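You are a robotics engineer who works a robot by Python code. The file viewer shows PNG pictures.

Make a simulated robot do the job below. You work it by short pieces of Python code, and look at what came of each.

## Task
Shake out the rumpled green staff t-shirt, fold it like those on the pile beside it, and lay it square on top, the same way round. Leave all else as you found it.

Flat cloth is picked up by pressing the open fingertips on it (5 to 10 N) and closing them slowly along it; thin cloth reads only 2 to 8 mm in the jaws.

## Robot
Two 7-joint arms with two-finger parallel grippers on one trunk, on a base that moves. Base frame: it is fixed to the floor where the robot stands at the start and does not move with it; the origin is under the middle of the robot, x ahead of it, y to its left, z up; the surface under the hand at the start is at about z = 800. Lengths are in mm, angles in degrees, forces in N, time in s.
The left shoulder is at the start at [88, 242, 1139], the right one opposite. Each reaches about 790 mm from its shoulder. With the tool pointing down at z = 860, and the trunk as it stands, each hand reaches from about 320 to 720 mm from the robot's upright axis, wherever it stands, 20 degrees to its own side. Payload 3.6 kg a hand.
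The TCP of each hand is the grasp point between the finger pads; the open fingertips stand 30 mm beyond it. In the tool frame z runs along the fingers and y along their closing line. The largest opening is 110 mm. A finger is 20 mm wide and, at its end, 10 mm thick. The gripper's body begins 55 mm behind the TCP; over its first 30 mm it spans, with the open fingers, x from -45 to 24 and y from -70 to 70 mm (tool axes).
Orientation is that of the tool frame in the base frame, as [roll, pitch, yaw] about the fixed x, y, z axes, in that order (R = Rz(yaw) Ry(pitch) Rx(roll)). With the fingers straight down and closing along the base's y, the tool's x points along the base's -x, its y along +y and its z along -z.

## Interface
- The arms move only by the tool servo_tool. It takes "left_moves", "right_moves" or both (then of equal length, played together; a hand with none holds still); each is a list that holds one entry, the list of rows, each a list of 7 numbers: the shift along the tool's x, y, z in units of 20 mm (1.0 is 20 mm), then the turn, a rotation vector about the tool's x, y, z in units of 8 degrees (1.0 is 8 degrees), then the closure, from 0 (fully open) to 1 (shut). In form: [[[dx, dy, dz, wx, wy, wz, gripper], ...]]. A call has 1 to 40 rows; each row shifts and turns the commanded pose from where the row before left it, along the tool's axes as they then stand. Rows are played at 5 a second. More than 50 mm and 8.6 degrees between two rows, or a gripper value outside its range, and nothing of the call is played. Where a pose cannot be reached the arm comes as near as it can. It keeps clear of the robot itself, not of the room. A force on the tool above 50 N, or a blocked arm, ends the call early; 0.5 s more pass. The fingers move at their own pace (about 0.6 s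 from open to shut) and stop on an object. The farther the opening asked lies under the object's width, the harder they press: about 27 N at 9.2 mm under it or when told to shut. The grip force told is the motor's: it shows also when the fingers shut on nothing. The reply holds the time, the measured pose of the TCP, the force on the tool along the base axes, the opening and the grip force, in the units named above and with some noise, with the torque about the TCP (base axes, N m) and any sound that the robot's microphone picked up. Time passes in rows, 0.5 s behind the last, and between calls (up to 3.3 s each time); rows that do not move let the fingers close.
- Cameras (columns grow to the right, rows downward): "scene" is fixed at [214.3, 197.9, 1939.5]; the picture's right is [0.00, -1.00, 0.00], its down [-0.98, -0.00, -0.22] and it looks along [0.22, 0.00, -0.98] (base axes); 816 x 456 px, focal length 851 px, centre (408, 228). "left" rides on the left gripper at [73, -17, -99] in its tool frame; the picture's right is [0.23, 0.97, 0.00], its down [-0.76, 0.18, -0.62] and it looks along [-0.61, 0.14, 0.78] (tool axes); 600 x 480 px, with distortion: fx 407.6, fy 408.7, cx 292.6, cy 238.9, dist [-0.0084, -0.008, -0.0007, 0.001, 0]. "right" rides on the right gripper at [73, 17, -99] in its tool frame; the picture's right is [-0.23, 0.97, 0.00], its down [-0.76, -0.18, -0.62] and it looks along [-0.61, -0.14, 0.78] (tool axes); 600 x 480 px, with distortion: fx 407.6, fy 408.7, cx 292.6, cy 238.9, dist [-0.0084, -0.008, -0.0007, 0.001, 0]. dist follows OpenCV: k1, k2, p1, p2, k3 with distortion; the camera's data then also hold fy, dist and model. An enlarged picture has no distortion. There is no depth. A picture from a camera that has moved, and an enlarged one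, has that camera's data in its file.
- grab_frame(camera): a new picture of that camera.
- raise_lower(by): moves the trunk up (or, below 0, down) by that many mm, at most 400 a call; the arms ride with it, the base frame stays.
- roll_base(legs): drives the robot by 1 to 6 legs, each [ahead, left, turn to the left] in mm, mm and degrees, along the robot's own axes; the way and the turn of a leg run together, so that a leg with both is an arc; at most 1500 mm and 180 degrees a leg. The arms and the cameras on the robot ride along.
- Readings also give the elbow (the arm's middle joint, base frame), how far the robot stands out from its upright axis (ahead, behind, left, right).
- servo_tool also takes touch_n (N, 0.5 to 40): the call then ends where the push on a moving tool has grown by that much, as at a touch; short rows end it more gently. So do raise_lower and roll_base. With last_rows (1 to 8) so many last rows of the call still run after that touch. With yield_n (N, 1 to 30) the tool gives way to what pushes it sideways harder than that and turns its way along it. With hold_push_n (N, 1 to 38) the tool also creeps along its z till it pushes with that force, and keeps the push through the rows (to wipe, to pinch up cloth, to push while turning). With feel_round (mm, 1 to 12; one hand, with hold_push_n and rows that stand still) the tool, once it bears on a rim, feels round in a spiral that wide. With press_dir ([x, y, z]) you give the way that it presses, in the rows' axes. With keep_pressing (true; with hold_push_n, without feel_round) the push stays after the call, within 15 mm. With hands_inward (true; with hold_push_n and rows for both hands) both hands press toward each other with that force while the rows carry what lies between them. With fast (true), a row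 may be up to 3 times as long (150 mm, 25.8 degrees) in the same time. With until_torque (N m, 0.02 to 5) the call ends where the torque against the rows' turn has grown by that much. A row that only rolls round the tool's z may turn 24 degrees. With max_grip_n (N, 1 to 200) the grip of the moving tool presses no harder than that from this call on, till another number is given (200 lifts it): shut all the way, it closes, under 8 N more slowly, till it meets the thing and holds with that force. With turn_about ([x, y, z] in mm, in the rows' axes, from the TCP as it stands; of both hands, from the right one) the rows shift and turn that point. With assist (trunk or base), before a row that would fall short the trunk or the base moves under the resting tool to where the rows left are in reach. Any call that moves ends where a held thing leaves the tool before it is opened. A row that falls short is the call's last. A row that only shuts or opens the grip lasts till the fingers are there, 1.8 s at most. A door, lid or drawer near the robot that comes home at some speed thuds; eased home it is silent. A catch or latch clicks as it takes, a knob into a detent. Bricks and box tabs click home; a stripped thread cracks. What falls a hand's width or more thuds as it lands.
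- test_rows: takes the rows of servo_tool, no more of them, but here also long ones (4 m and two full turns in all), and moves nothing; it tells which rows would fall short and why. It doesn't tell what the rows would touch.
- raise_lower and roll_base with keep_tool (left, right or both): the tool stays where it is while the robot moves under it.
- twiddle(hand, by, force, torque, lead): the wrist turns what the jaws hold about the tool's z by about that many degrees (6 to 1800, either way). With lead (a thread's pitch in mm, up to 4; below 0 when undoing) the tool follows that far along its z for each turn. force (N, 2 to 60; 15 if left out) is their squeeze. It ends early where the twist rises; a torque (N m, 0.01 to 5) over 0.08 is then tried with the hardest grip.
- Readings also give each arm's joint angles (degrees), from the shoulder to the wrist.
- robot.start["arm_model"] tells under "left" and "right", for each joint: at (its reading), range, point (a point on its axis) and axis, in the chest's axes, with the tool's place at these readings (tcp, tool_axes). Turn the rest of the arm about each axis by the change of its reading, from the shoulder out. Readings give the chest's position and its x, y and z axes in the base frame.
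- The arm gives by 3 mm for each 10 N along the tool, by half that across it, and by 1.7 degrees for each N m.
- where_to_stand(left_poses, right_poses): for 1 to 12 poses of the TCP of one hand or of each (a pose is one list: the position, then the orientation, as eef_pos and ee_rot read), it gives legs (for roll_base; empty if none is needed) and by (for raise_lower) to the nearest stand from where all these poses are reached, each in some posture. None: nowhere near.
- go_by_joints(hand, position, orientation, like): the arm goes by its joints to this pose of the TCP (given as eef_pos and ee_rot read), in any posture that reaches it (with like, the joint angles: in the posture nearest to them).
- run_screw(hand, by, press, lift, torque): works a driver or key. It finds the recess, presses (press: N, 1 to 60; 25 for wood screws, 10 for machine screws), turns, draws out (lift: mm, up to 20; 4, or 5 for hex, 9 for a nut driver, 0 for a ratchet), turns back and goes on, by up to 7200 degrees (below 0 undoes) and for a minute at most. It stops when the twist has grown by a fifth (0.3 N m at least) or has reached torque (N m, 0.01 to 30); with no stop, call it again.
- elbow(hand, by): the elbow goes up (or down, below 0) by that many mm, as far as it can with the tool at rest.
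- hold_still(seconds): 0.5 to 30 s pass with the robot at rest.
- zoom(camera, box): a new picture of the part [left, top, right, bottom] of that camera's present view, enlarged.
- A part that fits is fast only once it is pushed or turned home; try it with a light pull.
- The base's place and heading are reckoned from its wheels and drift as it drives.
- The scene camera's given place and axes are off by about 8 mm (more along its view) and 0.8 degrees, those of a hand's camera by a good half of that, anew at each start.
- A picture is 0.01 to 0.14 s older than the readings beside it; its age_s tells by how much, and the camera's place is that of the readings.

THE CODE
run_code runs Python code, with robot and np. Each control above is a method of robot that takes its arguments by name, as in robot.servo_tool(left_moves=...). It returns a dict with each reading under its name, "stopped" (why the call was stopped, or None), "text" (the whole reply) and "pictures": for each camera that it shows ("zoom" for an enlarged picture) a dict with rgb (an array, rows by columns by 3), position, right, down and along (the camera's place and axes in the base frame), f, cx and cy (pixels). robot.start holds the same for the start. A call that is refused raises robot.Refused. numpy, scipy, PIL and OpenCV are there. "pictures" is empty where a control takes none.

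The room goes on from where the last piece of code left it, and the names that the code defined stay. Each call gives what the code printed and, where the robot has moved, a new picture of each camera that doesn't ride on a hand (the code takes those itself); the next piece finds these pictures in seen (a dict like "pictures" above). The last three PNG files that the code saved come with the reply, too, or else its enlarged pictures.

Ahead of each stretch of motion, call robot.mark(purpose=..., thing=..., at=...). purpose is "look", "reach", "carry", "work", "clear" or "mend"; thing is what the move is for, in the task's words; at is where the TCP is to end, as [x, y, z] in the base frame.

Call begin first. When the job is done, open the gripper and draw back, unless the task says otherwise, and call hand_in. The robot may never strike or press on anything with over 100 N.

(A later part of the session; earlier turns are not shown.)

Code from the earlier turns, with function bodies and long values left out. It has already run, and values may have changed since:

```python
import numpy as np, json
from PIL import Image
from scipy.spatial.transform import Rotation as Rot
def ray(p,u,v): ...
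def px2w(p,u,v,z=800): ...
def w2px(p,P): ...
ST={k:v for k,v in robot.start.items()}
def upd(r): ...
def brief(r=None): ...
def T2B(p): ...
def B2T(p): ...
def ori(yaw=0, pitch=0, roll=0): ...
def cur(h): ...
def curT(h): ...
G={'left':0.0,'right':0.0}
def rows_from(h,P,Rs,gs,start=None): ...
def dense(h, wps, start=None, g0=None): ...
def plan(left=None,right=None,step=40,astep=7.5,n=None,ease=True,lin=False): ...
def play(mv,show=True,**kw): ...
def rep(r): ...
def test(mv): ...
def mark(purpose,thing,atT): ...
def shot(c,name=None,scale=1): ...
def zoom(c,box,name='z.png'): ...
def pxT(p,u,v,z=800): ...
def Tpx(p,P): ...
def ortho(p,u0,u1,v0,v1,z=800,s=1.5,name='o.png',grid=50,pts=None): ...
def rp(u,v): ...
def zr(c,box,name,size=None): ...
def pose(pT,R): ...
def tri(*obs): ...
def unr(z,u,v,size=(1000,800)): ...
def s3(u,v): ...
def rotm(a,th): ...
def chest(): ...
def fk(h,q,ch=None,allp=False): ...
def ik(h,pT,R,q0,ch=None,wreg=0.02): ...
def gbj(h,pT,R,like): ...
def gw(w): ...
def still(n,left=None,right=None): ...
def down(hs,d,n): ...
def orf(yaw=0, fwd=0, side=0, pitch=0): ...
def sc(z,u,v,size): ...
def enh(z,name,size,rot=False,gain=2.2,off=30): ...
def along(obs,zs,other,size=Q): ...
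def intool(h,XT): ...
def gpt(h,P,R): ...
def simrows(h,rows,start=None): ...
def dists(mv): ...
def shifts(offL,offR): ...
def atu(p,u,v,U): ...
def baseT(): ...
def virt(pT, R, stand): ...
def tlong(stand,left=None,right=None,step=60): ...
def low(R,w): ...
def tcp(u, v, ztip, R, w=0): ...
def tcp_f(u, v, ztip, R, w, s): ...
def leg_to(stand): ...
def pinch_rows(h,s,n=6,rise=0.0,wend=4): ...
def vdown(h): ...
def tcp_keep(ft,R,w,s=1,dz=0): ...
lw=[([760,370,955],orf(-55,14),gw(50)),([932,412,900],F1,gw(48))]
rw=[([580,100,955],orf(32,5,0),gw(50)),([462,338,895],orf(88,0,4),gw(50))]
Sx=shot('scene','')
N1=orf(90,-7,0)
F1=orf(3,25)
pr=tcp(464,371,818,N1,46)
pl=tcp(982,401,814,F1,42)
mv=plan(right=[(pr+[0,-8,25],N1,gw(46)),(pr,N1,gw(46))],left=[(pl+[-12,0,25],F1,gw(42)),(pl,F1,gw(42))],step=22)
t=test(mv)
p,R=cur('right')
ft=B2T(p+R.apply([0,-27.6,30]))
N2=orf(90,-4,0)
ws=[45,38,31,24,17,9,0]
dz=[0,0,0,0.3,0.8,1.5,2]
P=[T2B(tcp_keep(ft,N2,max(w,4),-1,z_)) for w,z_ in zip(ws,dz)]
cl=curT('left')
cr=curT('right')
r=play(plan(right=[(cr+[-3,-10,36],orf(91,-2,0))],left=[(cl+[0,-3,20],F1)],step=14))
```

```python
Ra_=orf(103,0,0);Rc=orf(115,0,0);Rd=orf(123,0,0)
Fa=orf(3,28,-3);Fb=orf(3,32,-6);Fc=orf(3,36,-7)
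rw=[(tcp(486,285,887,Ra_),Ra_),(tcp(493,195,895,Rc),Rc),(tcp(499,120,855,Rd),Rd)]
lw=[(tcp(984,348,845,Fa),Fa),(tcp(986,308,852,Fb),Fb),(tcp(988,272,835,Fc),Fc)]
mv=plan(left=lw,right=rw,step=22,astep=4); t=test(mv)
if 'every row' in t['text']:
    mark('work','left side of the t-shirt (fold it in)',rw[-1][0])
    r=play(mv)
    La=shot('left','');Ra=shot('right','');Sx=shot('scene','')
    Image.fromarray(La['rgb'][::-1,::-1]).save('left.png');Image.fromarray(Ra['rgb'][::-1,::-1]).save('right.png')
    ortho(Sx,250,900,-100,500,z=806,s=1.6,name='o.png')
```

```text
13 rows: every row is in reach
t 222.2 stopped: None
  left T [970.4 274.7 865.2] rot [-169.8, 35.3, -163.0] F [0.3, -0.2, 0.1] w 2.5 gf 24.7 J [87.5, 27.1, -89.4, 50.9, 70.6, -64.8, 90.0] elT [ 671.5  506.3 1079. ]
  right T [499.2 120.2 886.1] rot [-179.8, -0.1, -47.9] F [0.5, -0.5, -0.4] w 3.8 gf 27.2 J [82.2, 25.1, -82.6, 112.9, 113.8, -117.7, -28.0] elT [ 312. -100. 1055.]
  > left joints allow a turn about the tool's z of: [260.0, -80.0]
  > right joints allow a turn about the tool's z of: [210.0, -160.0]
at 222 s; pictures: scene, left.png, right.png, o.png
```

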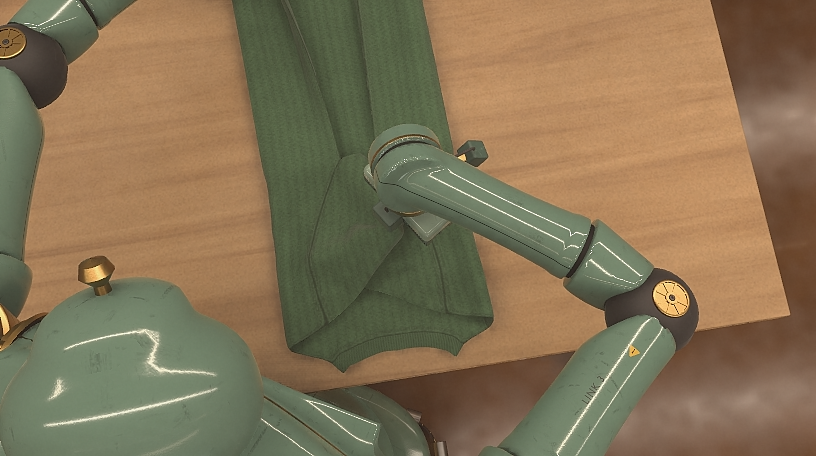

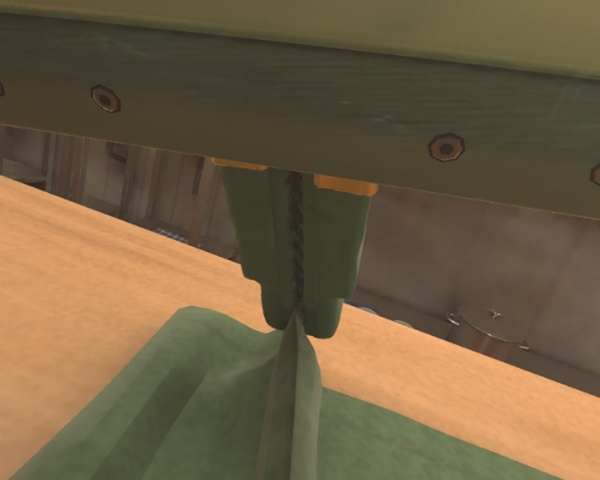

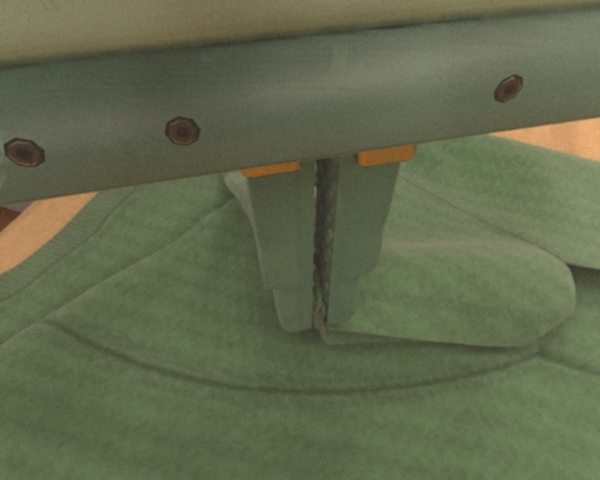

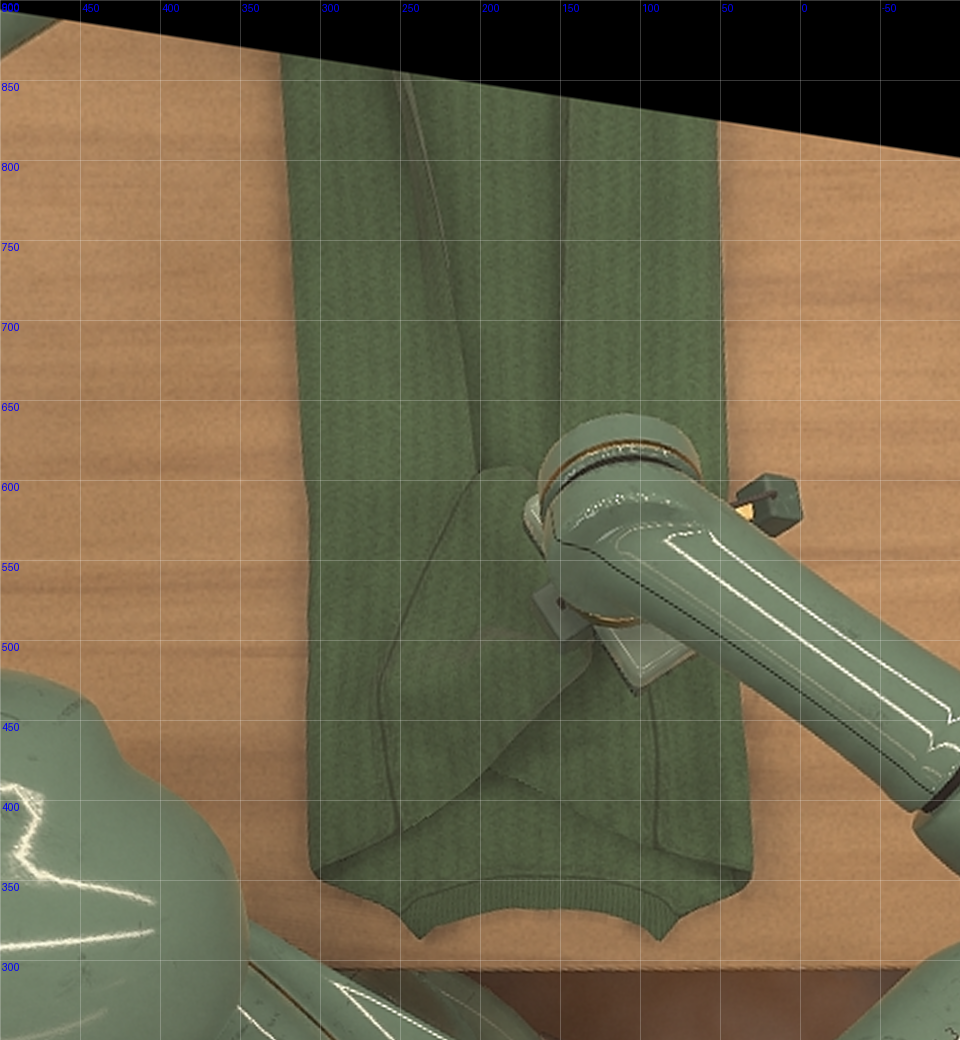

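```python
print([pxT(La,599-a,479-b,807) for a,b in((180,312),(100,397),(12,478))])
Fd=orf(3,37,-4)
rw=[(tcp(504,104,826,Rd),Rd,1.0)]; lw=[(tcp(989,258,817,Fd),Fd,1.0)]
lw2=[(tcp(988,243,817,Fd,30),Fd,gw(30)),(tcp(986,222,819,Fd,45),Fd,gw(45))]
rw2=[(tcp(504,104,828,Rd),Rd,gw(30)),(tcp(504,102,838,Rd),Rd,gw(50))]
t=test(plan(left=lw+lw2,right=rw+rw2,step=10))
if 'every row' in t['text']:
    r=play(plan(left=lw,right=rw,step=12),show=False)
    mark('clear','left side of the t-shirt',lw2[-1][0])
    r=play(plan(left=lw2,right=rw2,n=5,ease=False))
    La=shot('left','');Ra=shot('right','')
    Image.fromarray(La['rgb'][::-1,::-1]).resize((900,720),Image.LANCZOS).save('left.png');Image.fromarray(Ra['rgb'][::-1,::-1]).resize((900,720),Image.LANCZOS).save('right.png')
```

```text
[array([1004.9,  326.2,  807. ]), array([946.3, 320.1, 807. ]), array([915. , 319.2, 807. ])]
9 rows: every row is in reach
t 225.3 stopped: None
  left T [968.5 224.4 852.2] rot [-172.7, 36.9, -164.0] F [0.3, -0.1, 0.3] w 45.0 gf 0.1 J [86.5, 11.6, -88.7, 29.6, 69.1, -61.9, 84.3] elT [ 646.7  426.2 1069.9]
  right T [504.5 102.2 867.4] rot [179.9, 0.1, -48.0] F [-0.1, -0.5, -0.2] w 50.0 gf 0.2 J [79.4, 26.7, -81.9, 110.2, 110.6, -116.4, -33.2] elT [ 301.7 -103.5 1043.1]
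  > left joints allow a turn about the tool's z of: [250.0, -90.0]
  > right joints allow a turn about the tool's z of: [220.0, -160.0]
at 225 s; pictures: scene, left.png, right.png
```

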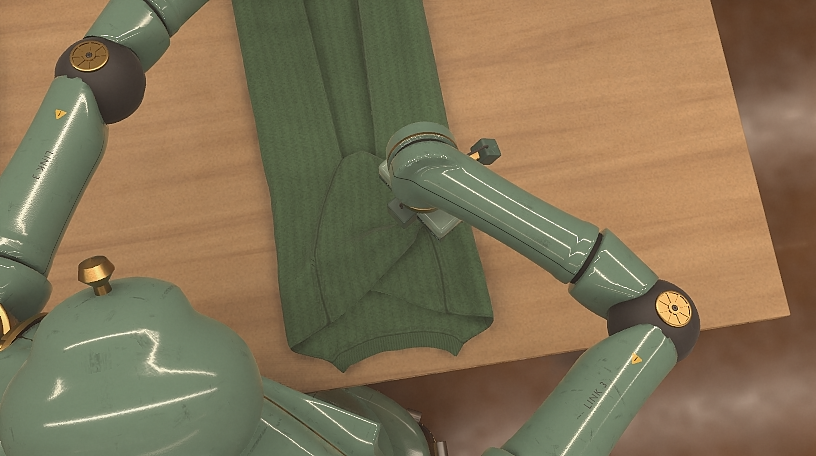

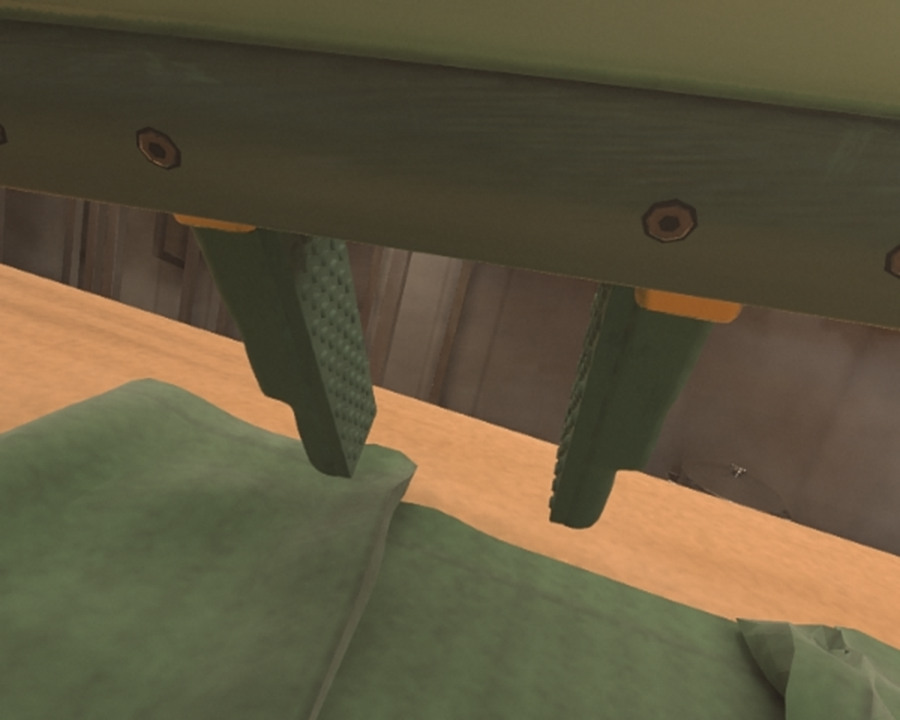

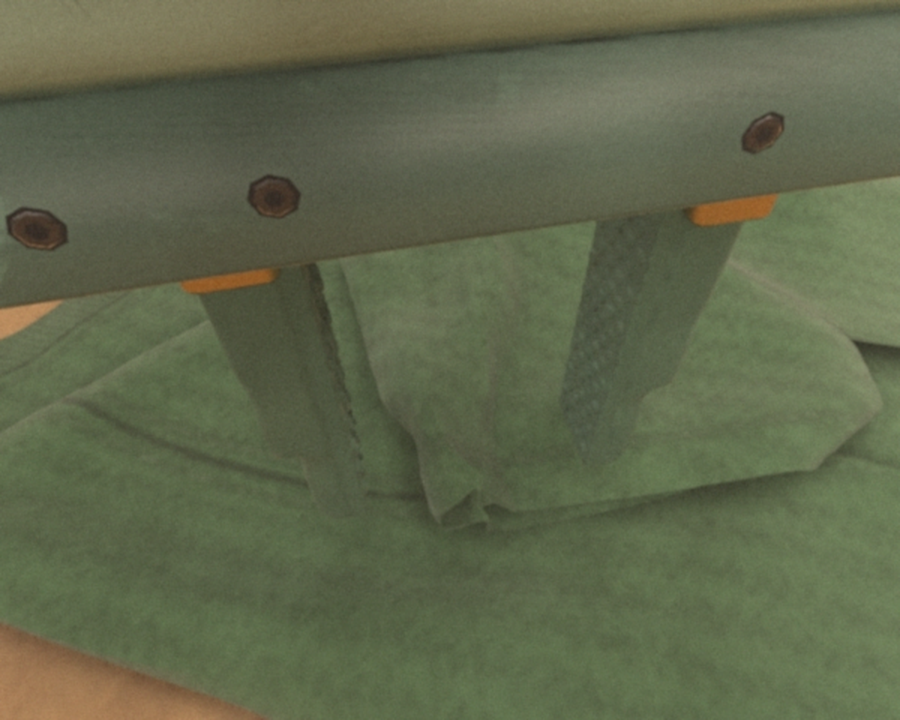

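```python
def rel2T(a,l,z,stand=None):
    u,v,ps=stand or baseT(); q=Rot.from_euler('z',ps,degrees=True).apply([a,l,0]); return np.array([u+q[0],v+q[1],z])
ps=baseT()[2]
cl=curT('left');cr=curT('right')
lw=[(cl+[-15,5,40],orf(0,34,-3),gw(45)),((cl+rel2T(365,165,930))/2+[0,0,60],orf(-60,14,0),gw(48)),(rel2T(365,165,930),orf(-90+ps,0,0),gw(48))]
rw=[(cr+[0,-5,40],orf(120,0,0),gw(50)),((cr+rel2T(365,-165,930))/2+[0,0,30],orf(90,0,0),gw(48)),(rel2T(365,-165,930),orf(90+ps,0,0),gw(48))]
mv=plan(left=lw,right=rw,step=45); t=test(mv)
if 'every row' in t['text']:
    mark('reach','shoulders of the t-shirt',[375,5,930])
    r=play(mv)
    r=upd(robot.roll_base(legs=[leg_to((12,146,2.7))])); rep(r); print(baseT())
    La=shot('left','');Ra=shot('right','');Sx=shot('scene','')
    ortho(La,280,480,170,370,z=806,s=4.5,name='oL.png',grid=20)
    ortho(Ra,280,480,-40,160,z=806,s=4.5,name='oR.png',grid=20)
    ortho(Sx,250,900,-100,500,z=806,s=1.6,name='o.png')
```

```text
19 rows: every row is in reach
t 229.5 stopped: None
  left T [569.1 345.1 931.9] rot [179.8, 0.3, 68.4] F [0.6, -0.4, 0.0] w 48.1 gf 0.0 J [95.8, 47.8, -90.1, 134.5, 119.8, -108.6, 31.5] elT [ 674.7  616.  1126. ]
  right T [400.6  59.1 929.9] rot [-179.8, 0.4, -111.3] F [0.1, -0.5, -0.2] w 47.2 gf 0.2 J [95.4, 47.8, -90.2, 134.6, 119.2, -108.3, 31.3] elT [ 214.9 -165.7 1124.9]
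  > left joints allow a turn about the tool's z of: [230.0, -150.0]
  > right joints allow a turn about the tool's z of: [150.0, -230.0]
t 231.9 stopped: None
  left T [362.1 324.  931.6] rot [179.8, 0.4, 102.0] F [0.9, 0.1, 0.2] w 48.1 gf 0.2 J [95.8, 47.8, -90.0, 134.4, 119.9, -108.6, 31.5] elT [ 299.8  607.5 1126. ]
  right T [378.9  -7.5 929.5] rot [-179.8, 0.4, -77.8] F [0.6, -0.3, 0.1] w 47.2 gf 0.0 J [95.4, 47.8, -90.2, 134.5, 119.2, -108.3, 31.2] elT [ 347.9 -297.2 1124.8]
(np.float64(6.6796893689985515), np.float64(139.97843316001823), 3.0999999999999996)
at 232 s; pictures: scene, oL.png, oR.png, o.png
```

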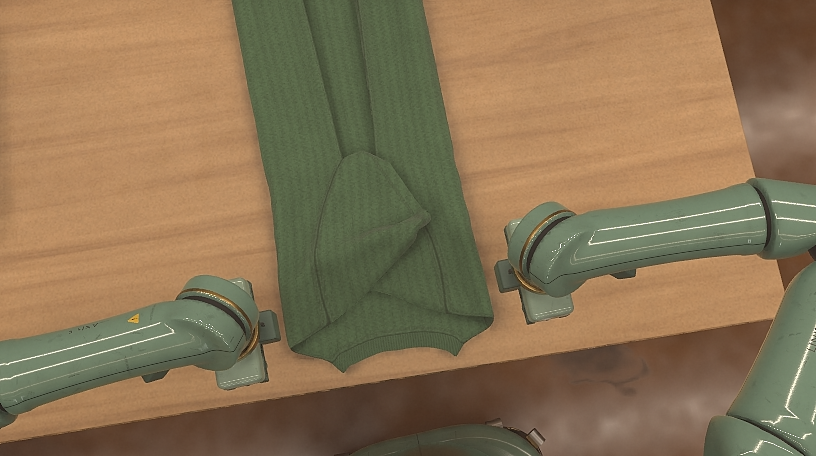

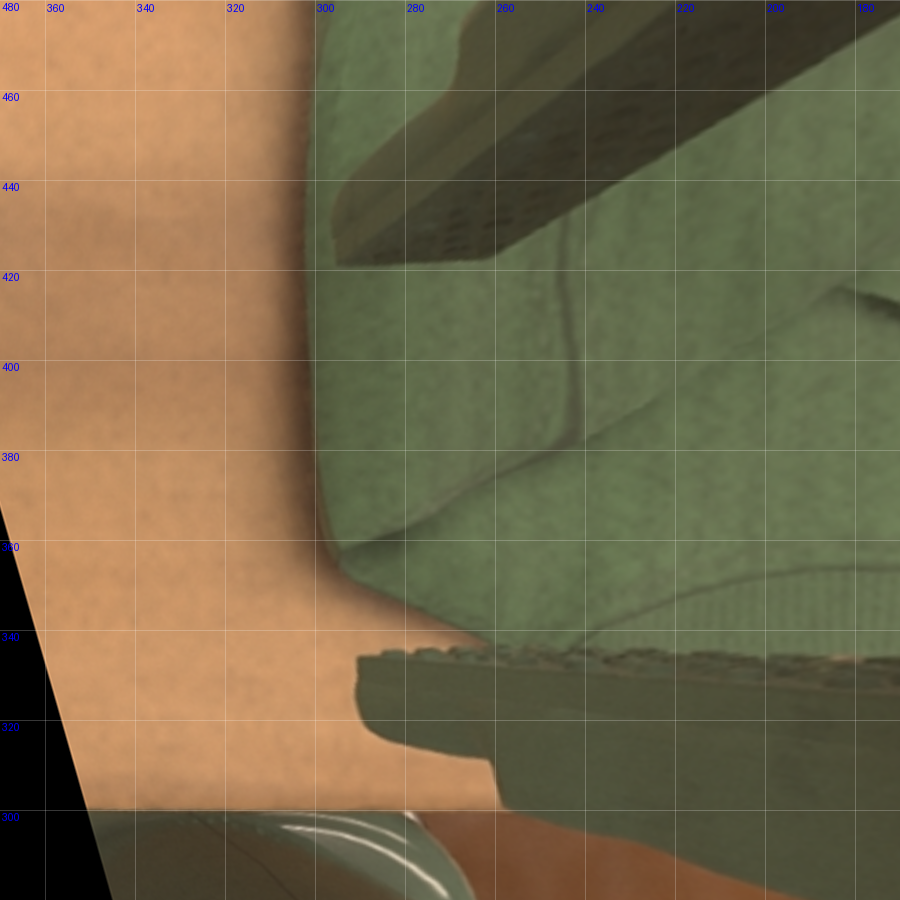

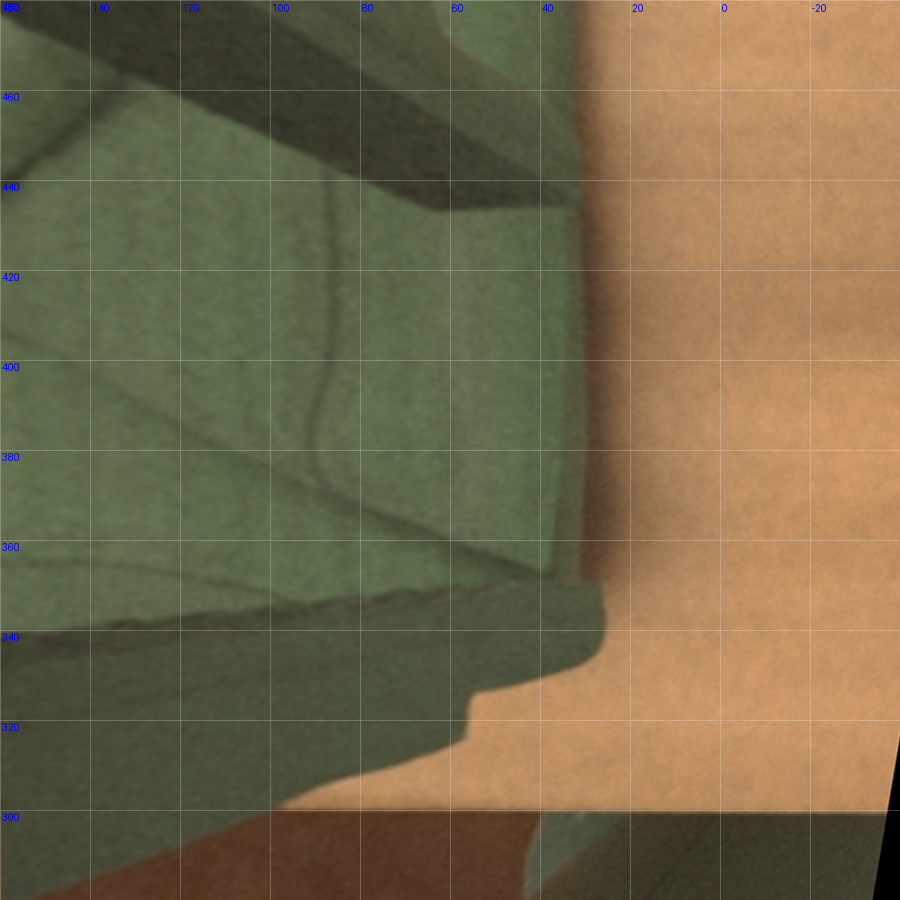

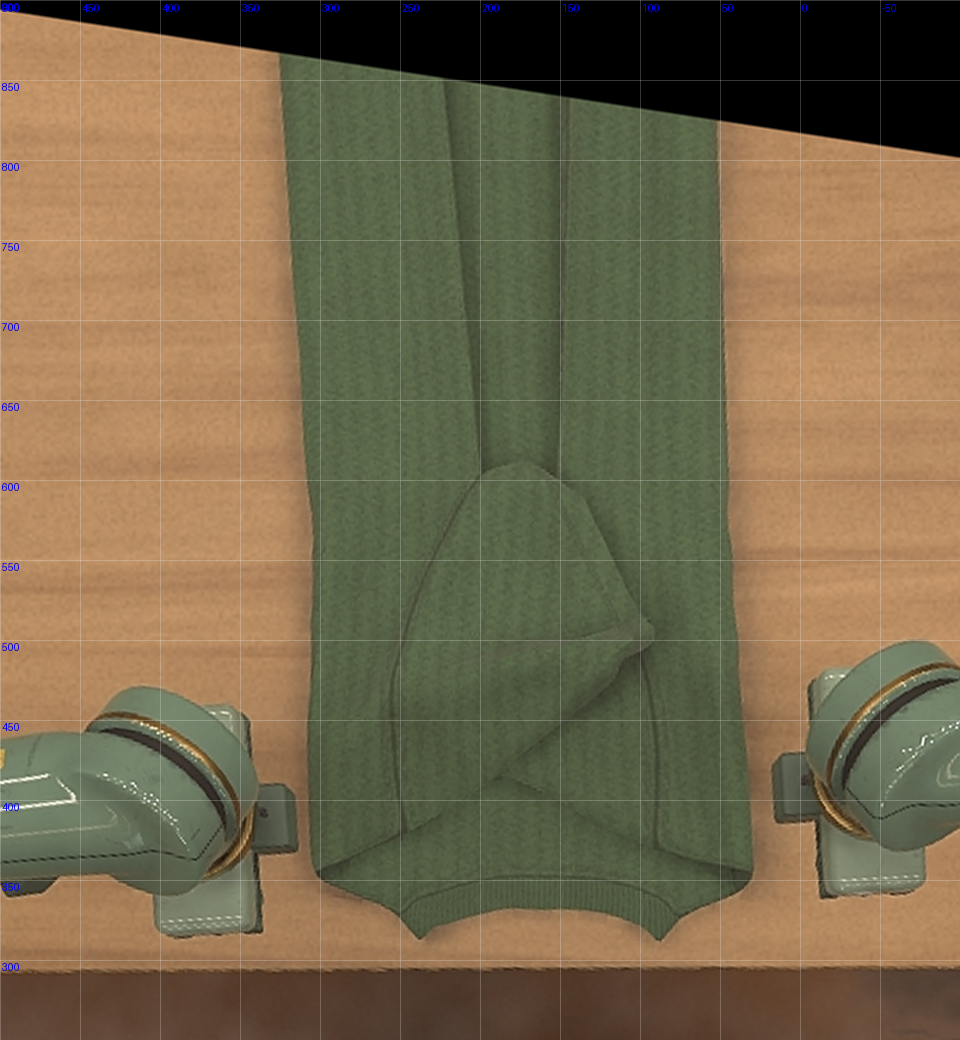

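```python
NL=orf(-87,4,0);NR=orf(93,4,0)
pl=tcp(357,280,810,NL,46); pr=tcp(353,52,813,NR,46)
mv=plan(left=[(pl+[0,6,30],NL,gw(46)),(pl,NL,gw(46))],right=[(pr+[0,-6,30],NR,gw(46)),(pr,NR,gw(46))],step=28); t=test(mv)
if 'every row' in t['text']:
    mark('reach','shoulders of the t-shirt',pr-[0,0,8])
    r=play(mv)
    r=play(still(5,left=G['left'],right=G['right']),hold_push_n=5)
    print([curT(h)[2]+low(cur(h)[1],46) for h in('left','right')])
    zl=zr('left',[120,0,480,288],'left.png',(1000,800));zrr=zr('right',[120,0,480,288],'right.png',(1000,800))
```

```text
5 rows: every row is in reach
t 233.2 stopped: None
  left T [354.6 279.5 842.5] rot [176.2, 0.1, 102.0] F [0.7, 0.0, 0.1] w 48.1 gf 0.2 J [82.9, 37.9, -96.6, 130.9, 97.1, -104.5, 37.7] elT [ 322.7  566.4 1061.8]
  right T [350.3  52.3 844.7] rot [-176.1, -0.3, -78.0] F [0.6, -0.6, 0.2] w 47.2 gf 0.0 J [84.4, 33.6, -98.8, 132.3, 97.7, -105.7, 44.1] elT [ 377.2 -232.9 1063.8]
  > left joints allow a turn about the tool's z of: [210.0, -130.0]
  > right joints allow a turn about the tool's z of: [130.0, -220.0]
t 234.8 stopped: None
  left T [355.1 279.9 835.1] rot [176.2, 0.2, 102.0] F [0.9, 0.0, 0.6] w 48.1 gf 0.1 J [81.7, 38.0, -96.8, 130.3, 95.5, -103.9, 36.9] elT [ 320.6  566.9 1057. ]
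  right T [351.   51.4 838.1] rot [-176.1, -0.2, -78.0] F [0.3, -0.2, 1.0] w 47.2 gf 0.0 J [83.3, 33.8, -99.0, 131.7, 96.2, -105.2, 43.3] elT [ 375.1 -233.6 1059.1]
  > left joints allow a turn about the tool's z of: [210.0, -130.0]
  > right joints allow a turn about the tool's z of: [130.0, -220.0]
[np.float64(802.9442064165146), np.float64(805.8902565501378)]
at 235 s; pictures: scene, left.png, right.png
```

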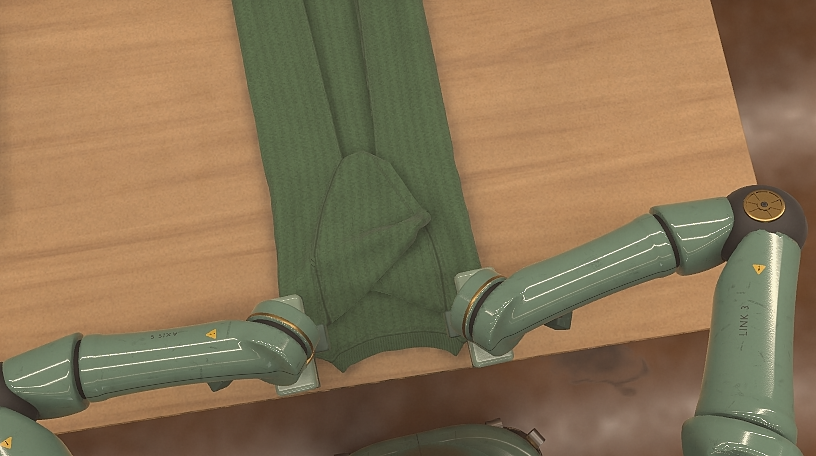

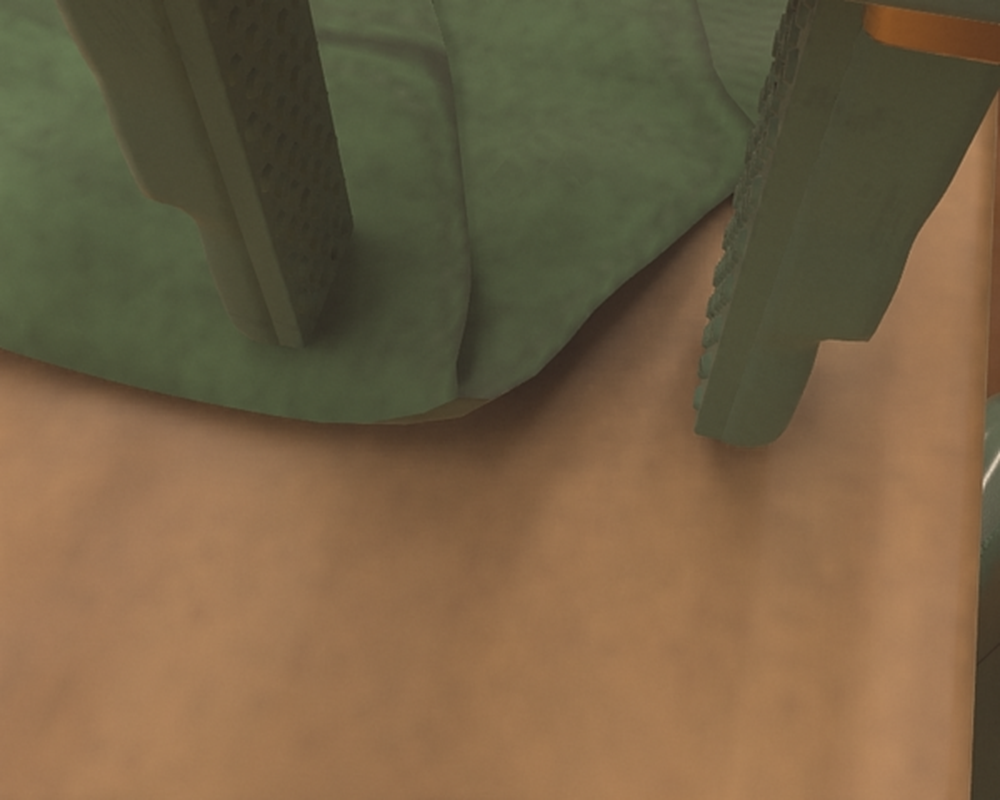

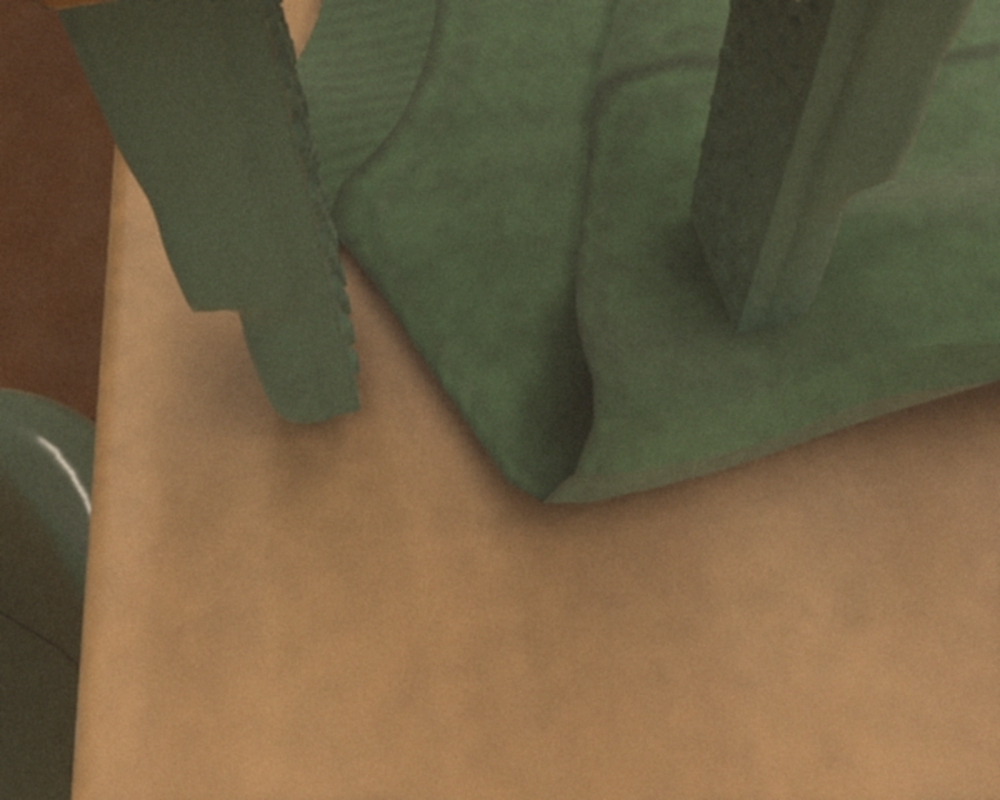

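```python
def pinch_tilt(h,s,Rf,dh,n=6,wend=6,pre=3,tmax=25):
    p,R=cur(h); w0=ST[h+'_grip_width']; ft=B2T(p+R.apply([0,s*(w0/2+5),30]))
    ws=np.linspace(w0,0,n+1)[1:]; P=[p]*pre;Rs=[R]*pre;gs=[G[h]]*pre
    for w in ws:
        we=max(w,wend); Q=Rf(min(tmax,np.degrees(np.arcsin(dh/(we+10)))))
        P.append(T2B(tcp_keep(ft,Q,we,s)));Rs.append(Q);gs.append(gw(w))
    P.append(P[-1]);Rs.append(Rs[-1]);gs.append(1.0)
    return {h+'_moves':[rows_from(h,P,Rs,gs)]}
mv={**pinch_tilt('left',1,lambda t:orf(-87,t),4,tmax=12),**pinch_tilt('right',-1,lambda t:orf(93,t),4,tmax=12)}
t=test(mv)
mark('work','shoulders of the t-shirt (pinch)',curT('right')+[18,0,0])
r=play(mv,hold_push_n=5)
zl=zr('left',[120,0,480,288],'left.png',(1000,800));zrr=zr('right',[120,0,480,288],'right.png',(1000,800))
```

```text
10 rows: every row is in reach
t 237.3 stopped: None
  left T [371.6 280.9 832.8] rot [167.7, 0.6, 101.8] F [-0.1, -0.9, 3.7] w 8.5 gf 4.6 J [80.3, 38.3, -97.5, 131.8, 85.4, -104.8, 39.2] elT [ 316.8  568.4 1051. ]
  right T [366.7  52.9 836. ] rot [-167.6, -0.6, -78.0] F [-0.3, 0.1, 4.0] w 5.0 gf 22.7 J [82.8, 33.0, -100.8, 132.9, 87.7, -107.9, 47.2] elT [ 375.6 -230.6 1056.2]
  > left joints allow a turn about the tool's z of: [210.0, -130.0]
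  > right joints allow a turn about the tool's z of: [120.0, -220.0]
at 237 s; pictures: scene, left.png, right.png
```

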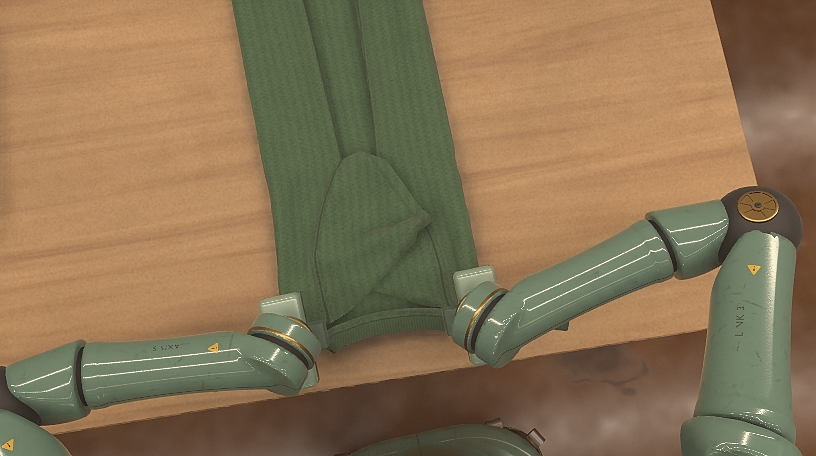

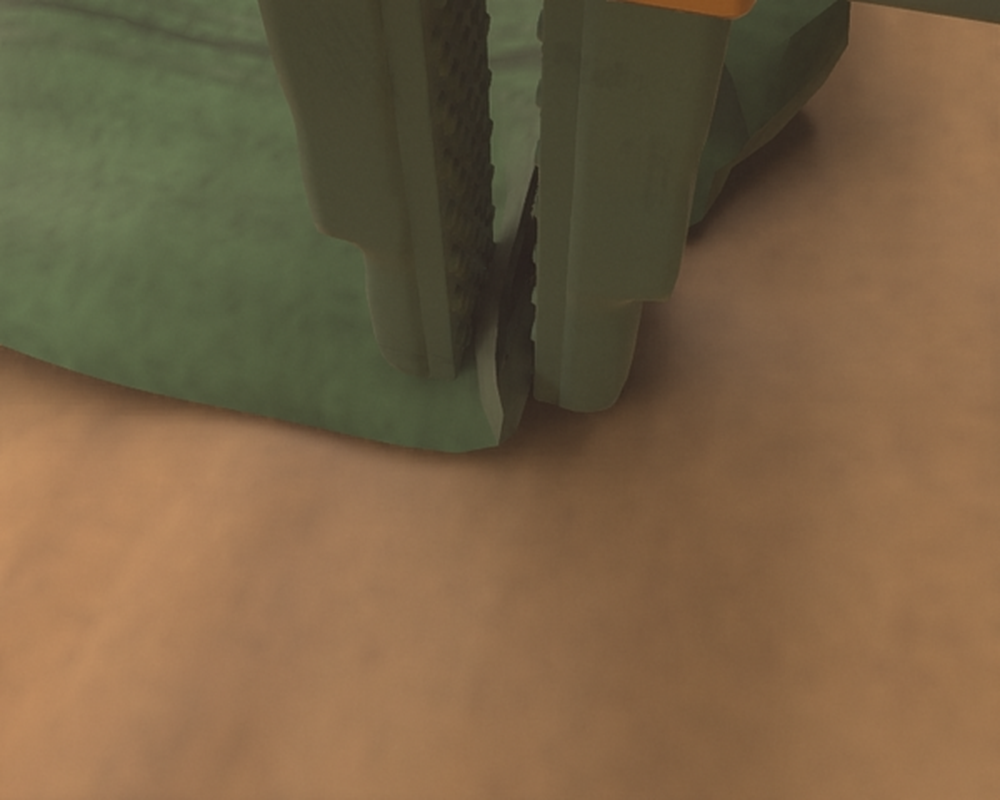

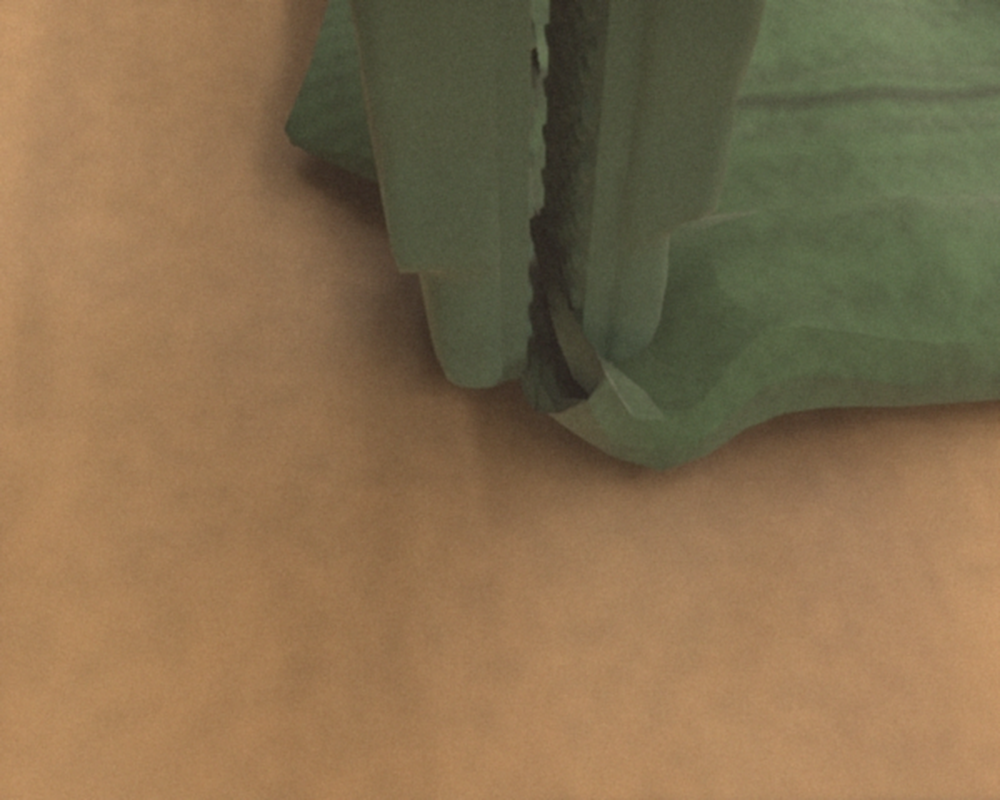

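```python
r=play({'left_moves':[[[0,0,0,0,0,0,1.0]]*2]})
zl=zr('left',[120,0,480,288],'left.png',(1000,800))
```

```text
t 237.9 stopped: None
  left T [371.4 280.9 832.8] rot [167.7, 0.6, 101.8] F [0.1, -0.4, 3.9] w 8.5 gf 4.9 J [80.3, 38.3, -97.6, 131.8, 85.4, -104.9, 39.2] elT [ 316.5  567.3 1050.8]
  right T [366.7  52.9 836. ] rot [-167.6, -0.6, -77.9] F [-0.3, 0.0, 4.2] w 5.0 gf 23.2 J [82.8, 33.0, -100.8, 132.9, 87.7, -108.0, 47.2] elT [ 375.6 -230.6 1056.2]
  > left joints allow a turn about the tool's z of: [210.0, -130.0]
at 238 s; pictures: scene, left.png
```

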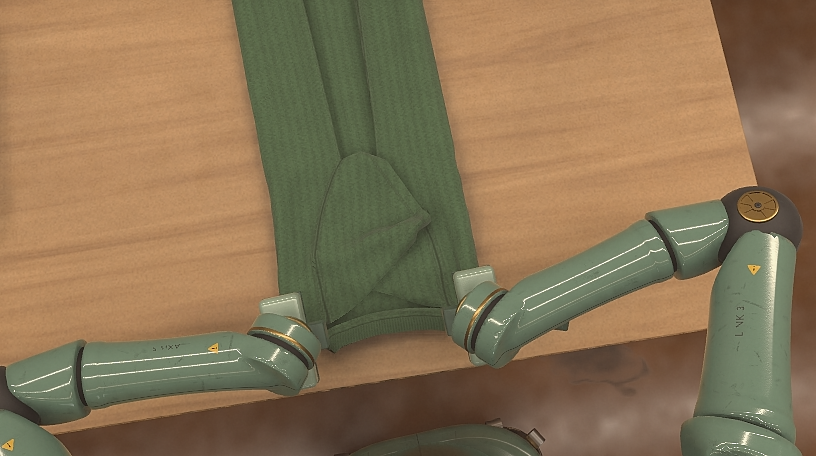

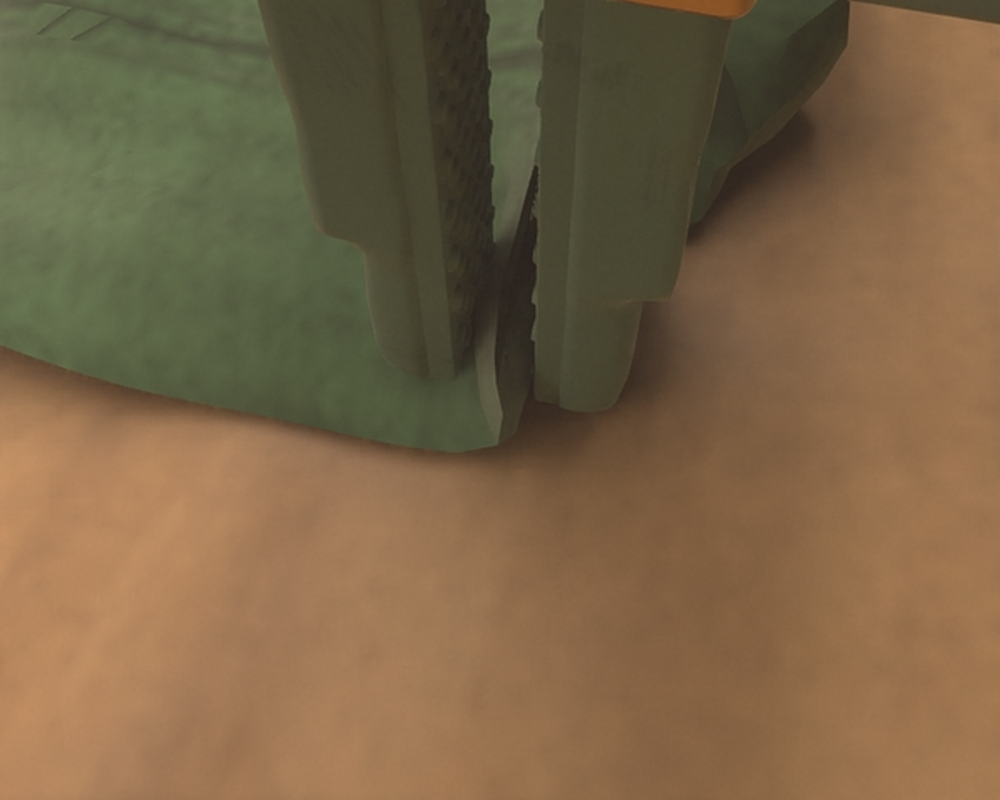

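```python
r=play({'left_moves':[[[0,0,0,0,0,0,1.0]]*3]},max_grip_n=27)
zl=zr('left',[120,0,480,288],'left.png',(1000,800))
```

```text
t 238.6 stopped: None
  left T [371.4 280.9 832.8] rot [167.7, 0.6, 101.8] F [0.1, -0.6, 3.9] w 8.5 gf 4.5 J [80.3, 38.3, -97.6, 131.8, 85.4, -104.9, 39.2] elT [ 316.5  567.3 1050.8]
  right T [366.7  52.9 836. ] rot [-167.6, -0.6, -77.9] F [-0.3, 0.0, 4.1] w 5.0 gf 22.0 J [82.8, 33.0, -100.8, 132.9, 87.7, -108.0, 47.2] elT [ 375.6 -230.6 1056.2]
  > left joints allow a turn about the tool's z of: [210.0, -130.0]
at 239 s; pictures: scene, left.png
```

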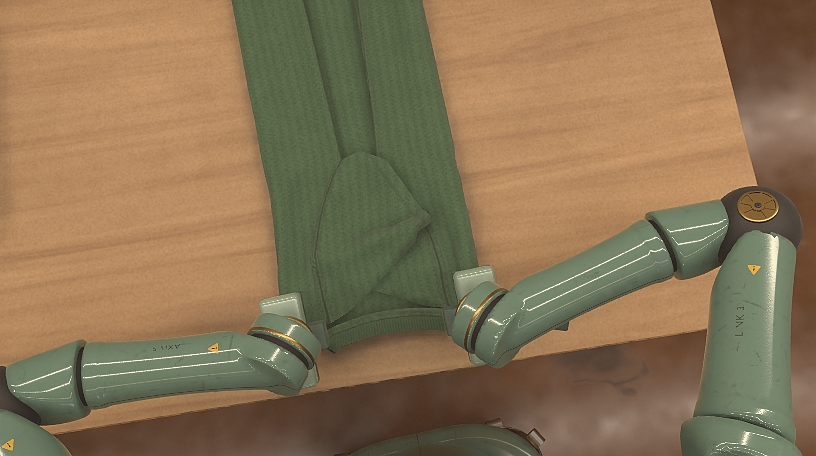

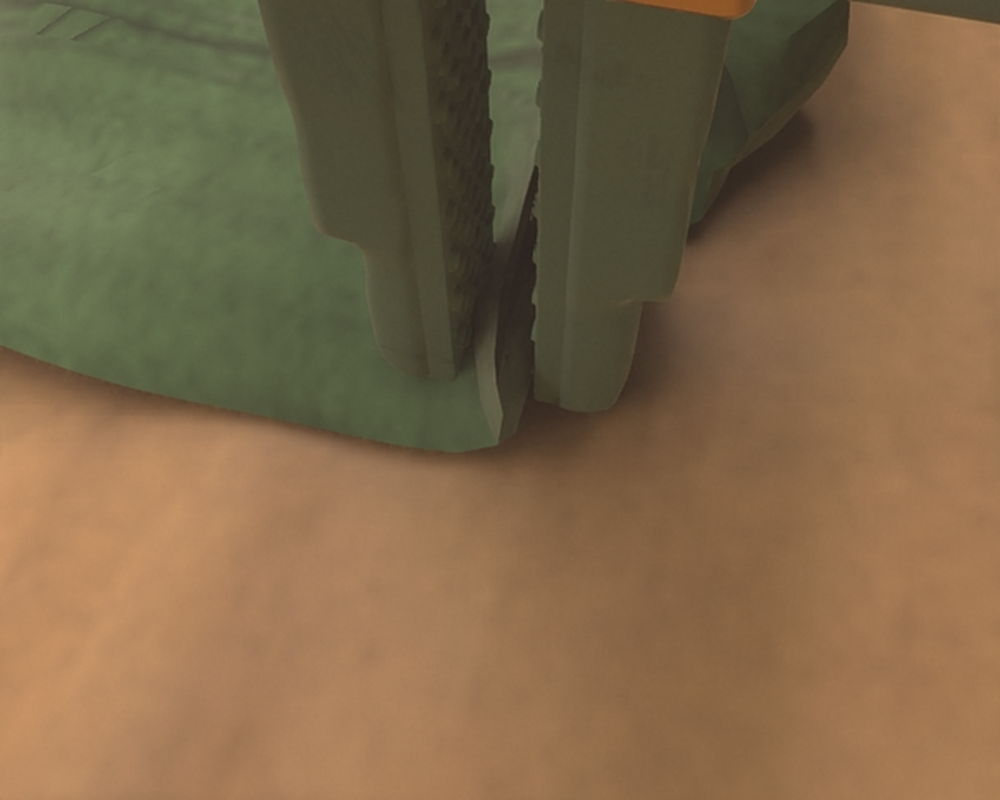

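```python
mark('mend','left shoulder of the t-shirt (pinch)',curT('left'))
r=play({'left_moves':[[[0,0,0,0,0,0,gw(14)],[0,0,0,0,0,0,1.0],[0,0,0,0,0,0,1.0]]]},max_grip_n=200)
zl=zr('left',[120,0,480,288],'left.png',(1000,800))
```

```text
t 244.4 stopped: None
  left T [371.8 280.9 832.8] rot [167.4, 0.5, 101.8] F [0.7, 0.0, 3.6] w 6.7 gf 7.3 J [80.3, 38.2, -97.6, 131.9, 85.1, -105.0, 39.4] elT [ 316.5  567.3 1050.8]
  right T [366.7  53.  836. ] rot [-167.6, -0.6, -77.9] F [-0.4, 0.1, 4.0] w 5.0 gf 22.4 J [82.8, 33.0, -100.8, 132.9, 87.7, -108.0, 47.2] elT [ 375.6 -230.6 1056.2]
  > left joints allow a turn about the tool's z of: [210.0, -130.0]
at 245 s; pictures: scene, left.png
```

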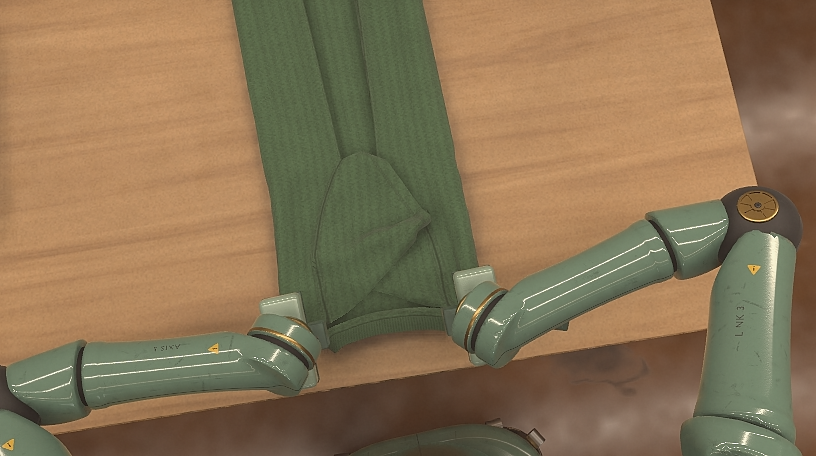

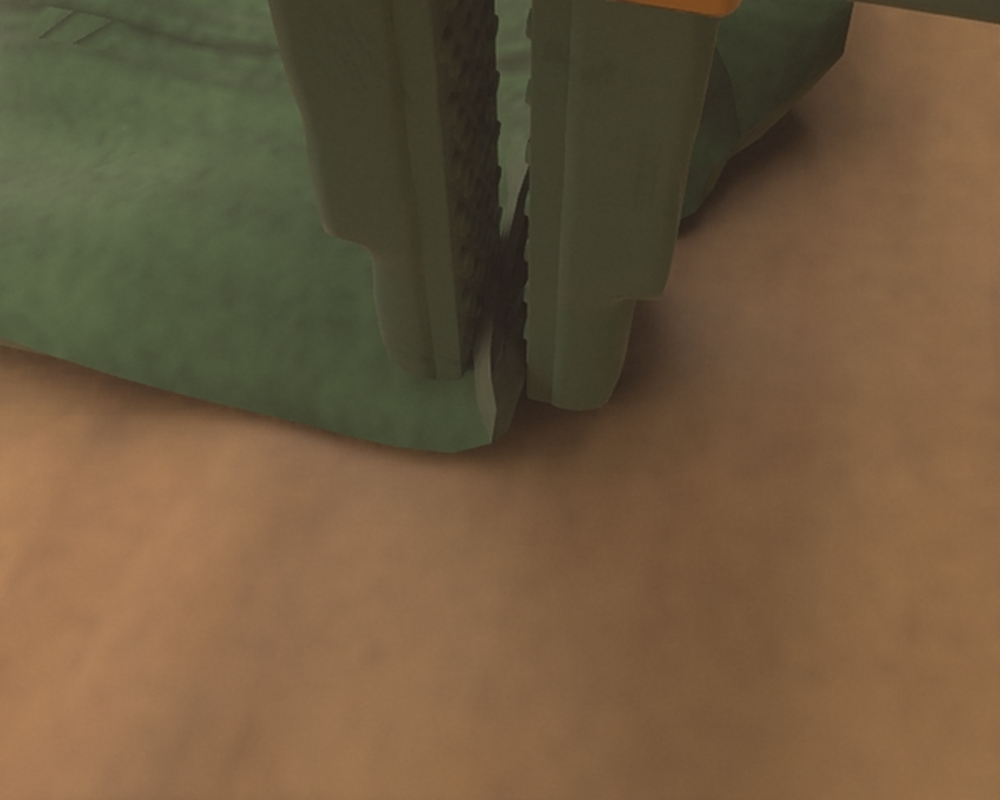

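```python
NL=orf(-87,10,0);NR=orf(93,10,0)
mark('work','collar end of the t-shirt (fold it in half)',[385,53,1130])
r=play(plan(left=[(tcp(380,281,870,NL),NL)],right=[(tcp(376,52,873,NR),NR)],step=18))
zl=zr('left',[120,0,480,288],'left.png',(1000,800));zrr=zr('right',[120,0,480,288],'right.png',(1000,800))
```

```text
t 245.9 stopped: None
  left T [375.4 280.2 900.2] rot [170.3, 0.6, 101.8] F [1.1, 0.1, -0.3] w 5.0 gf 2.6 J [91.6, 38.6, -93.8, 134.4, 103.0, -107.6, 40.7] elT [ 330.1  569.5 1103.1]
  right T [371.7  52.  903. ] rot [-170.1, -0.4, -78.2] F [0.5, -0.2, 0.0] w 4.9 gf 21.7 J [94.0, 33.8, -96.2, 135.5, 104.5, -108.9, 47.8] elT [ 386.2 -233.2 1111. ]
  > left joints allow a turn about the tool's z of: [220.0, -130.0]
  > right joints allow a turn about the tool's z of: [130.0, -240.0]
at 246 s; pictures: scene, left.png, right.png
```

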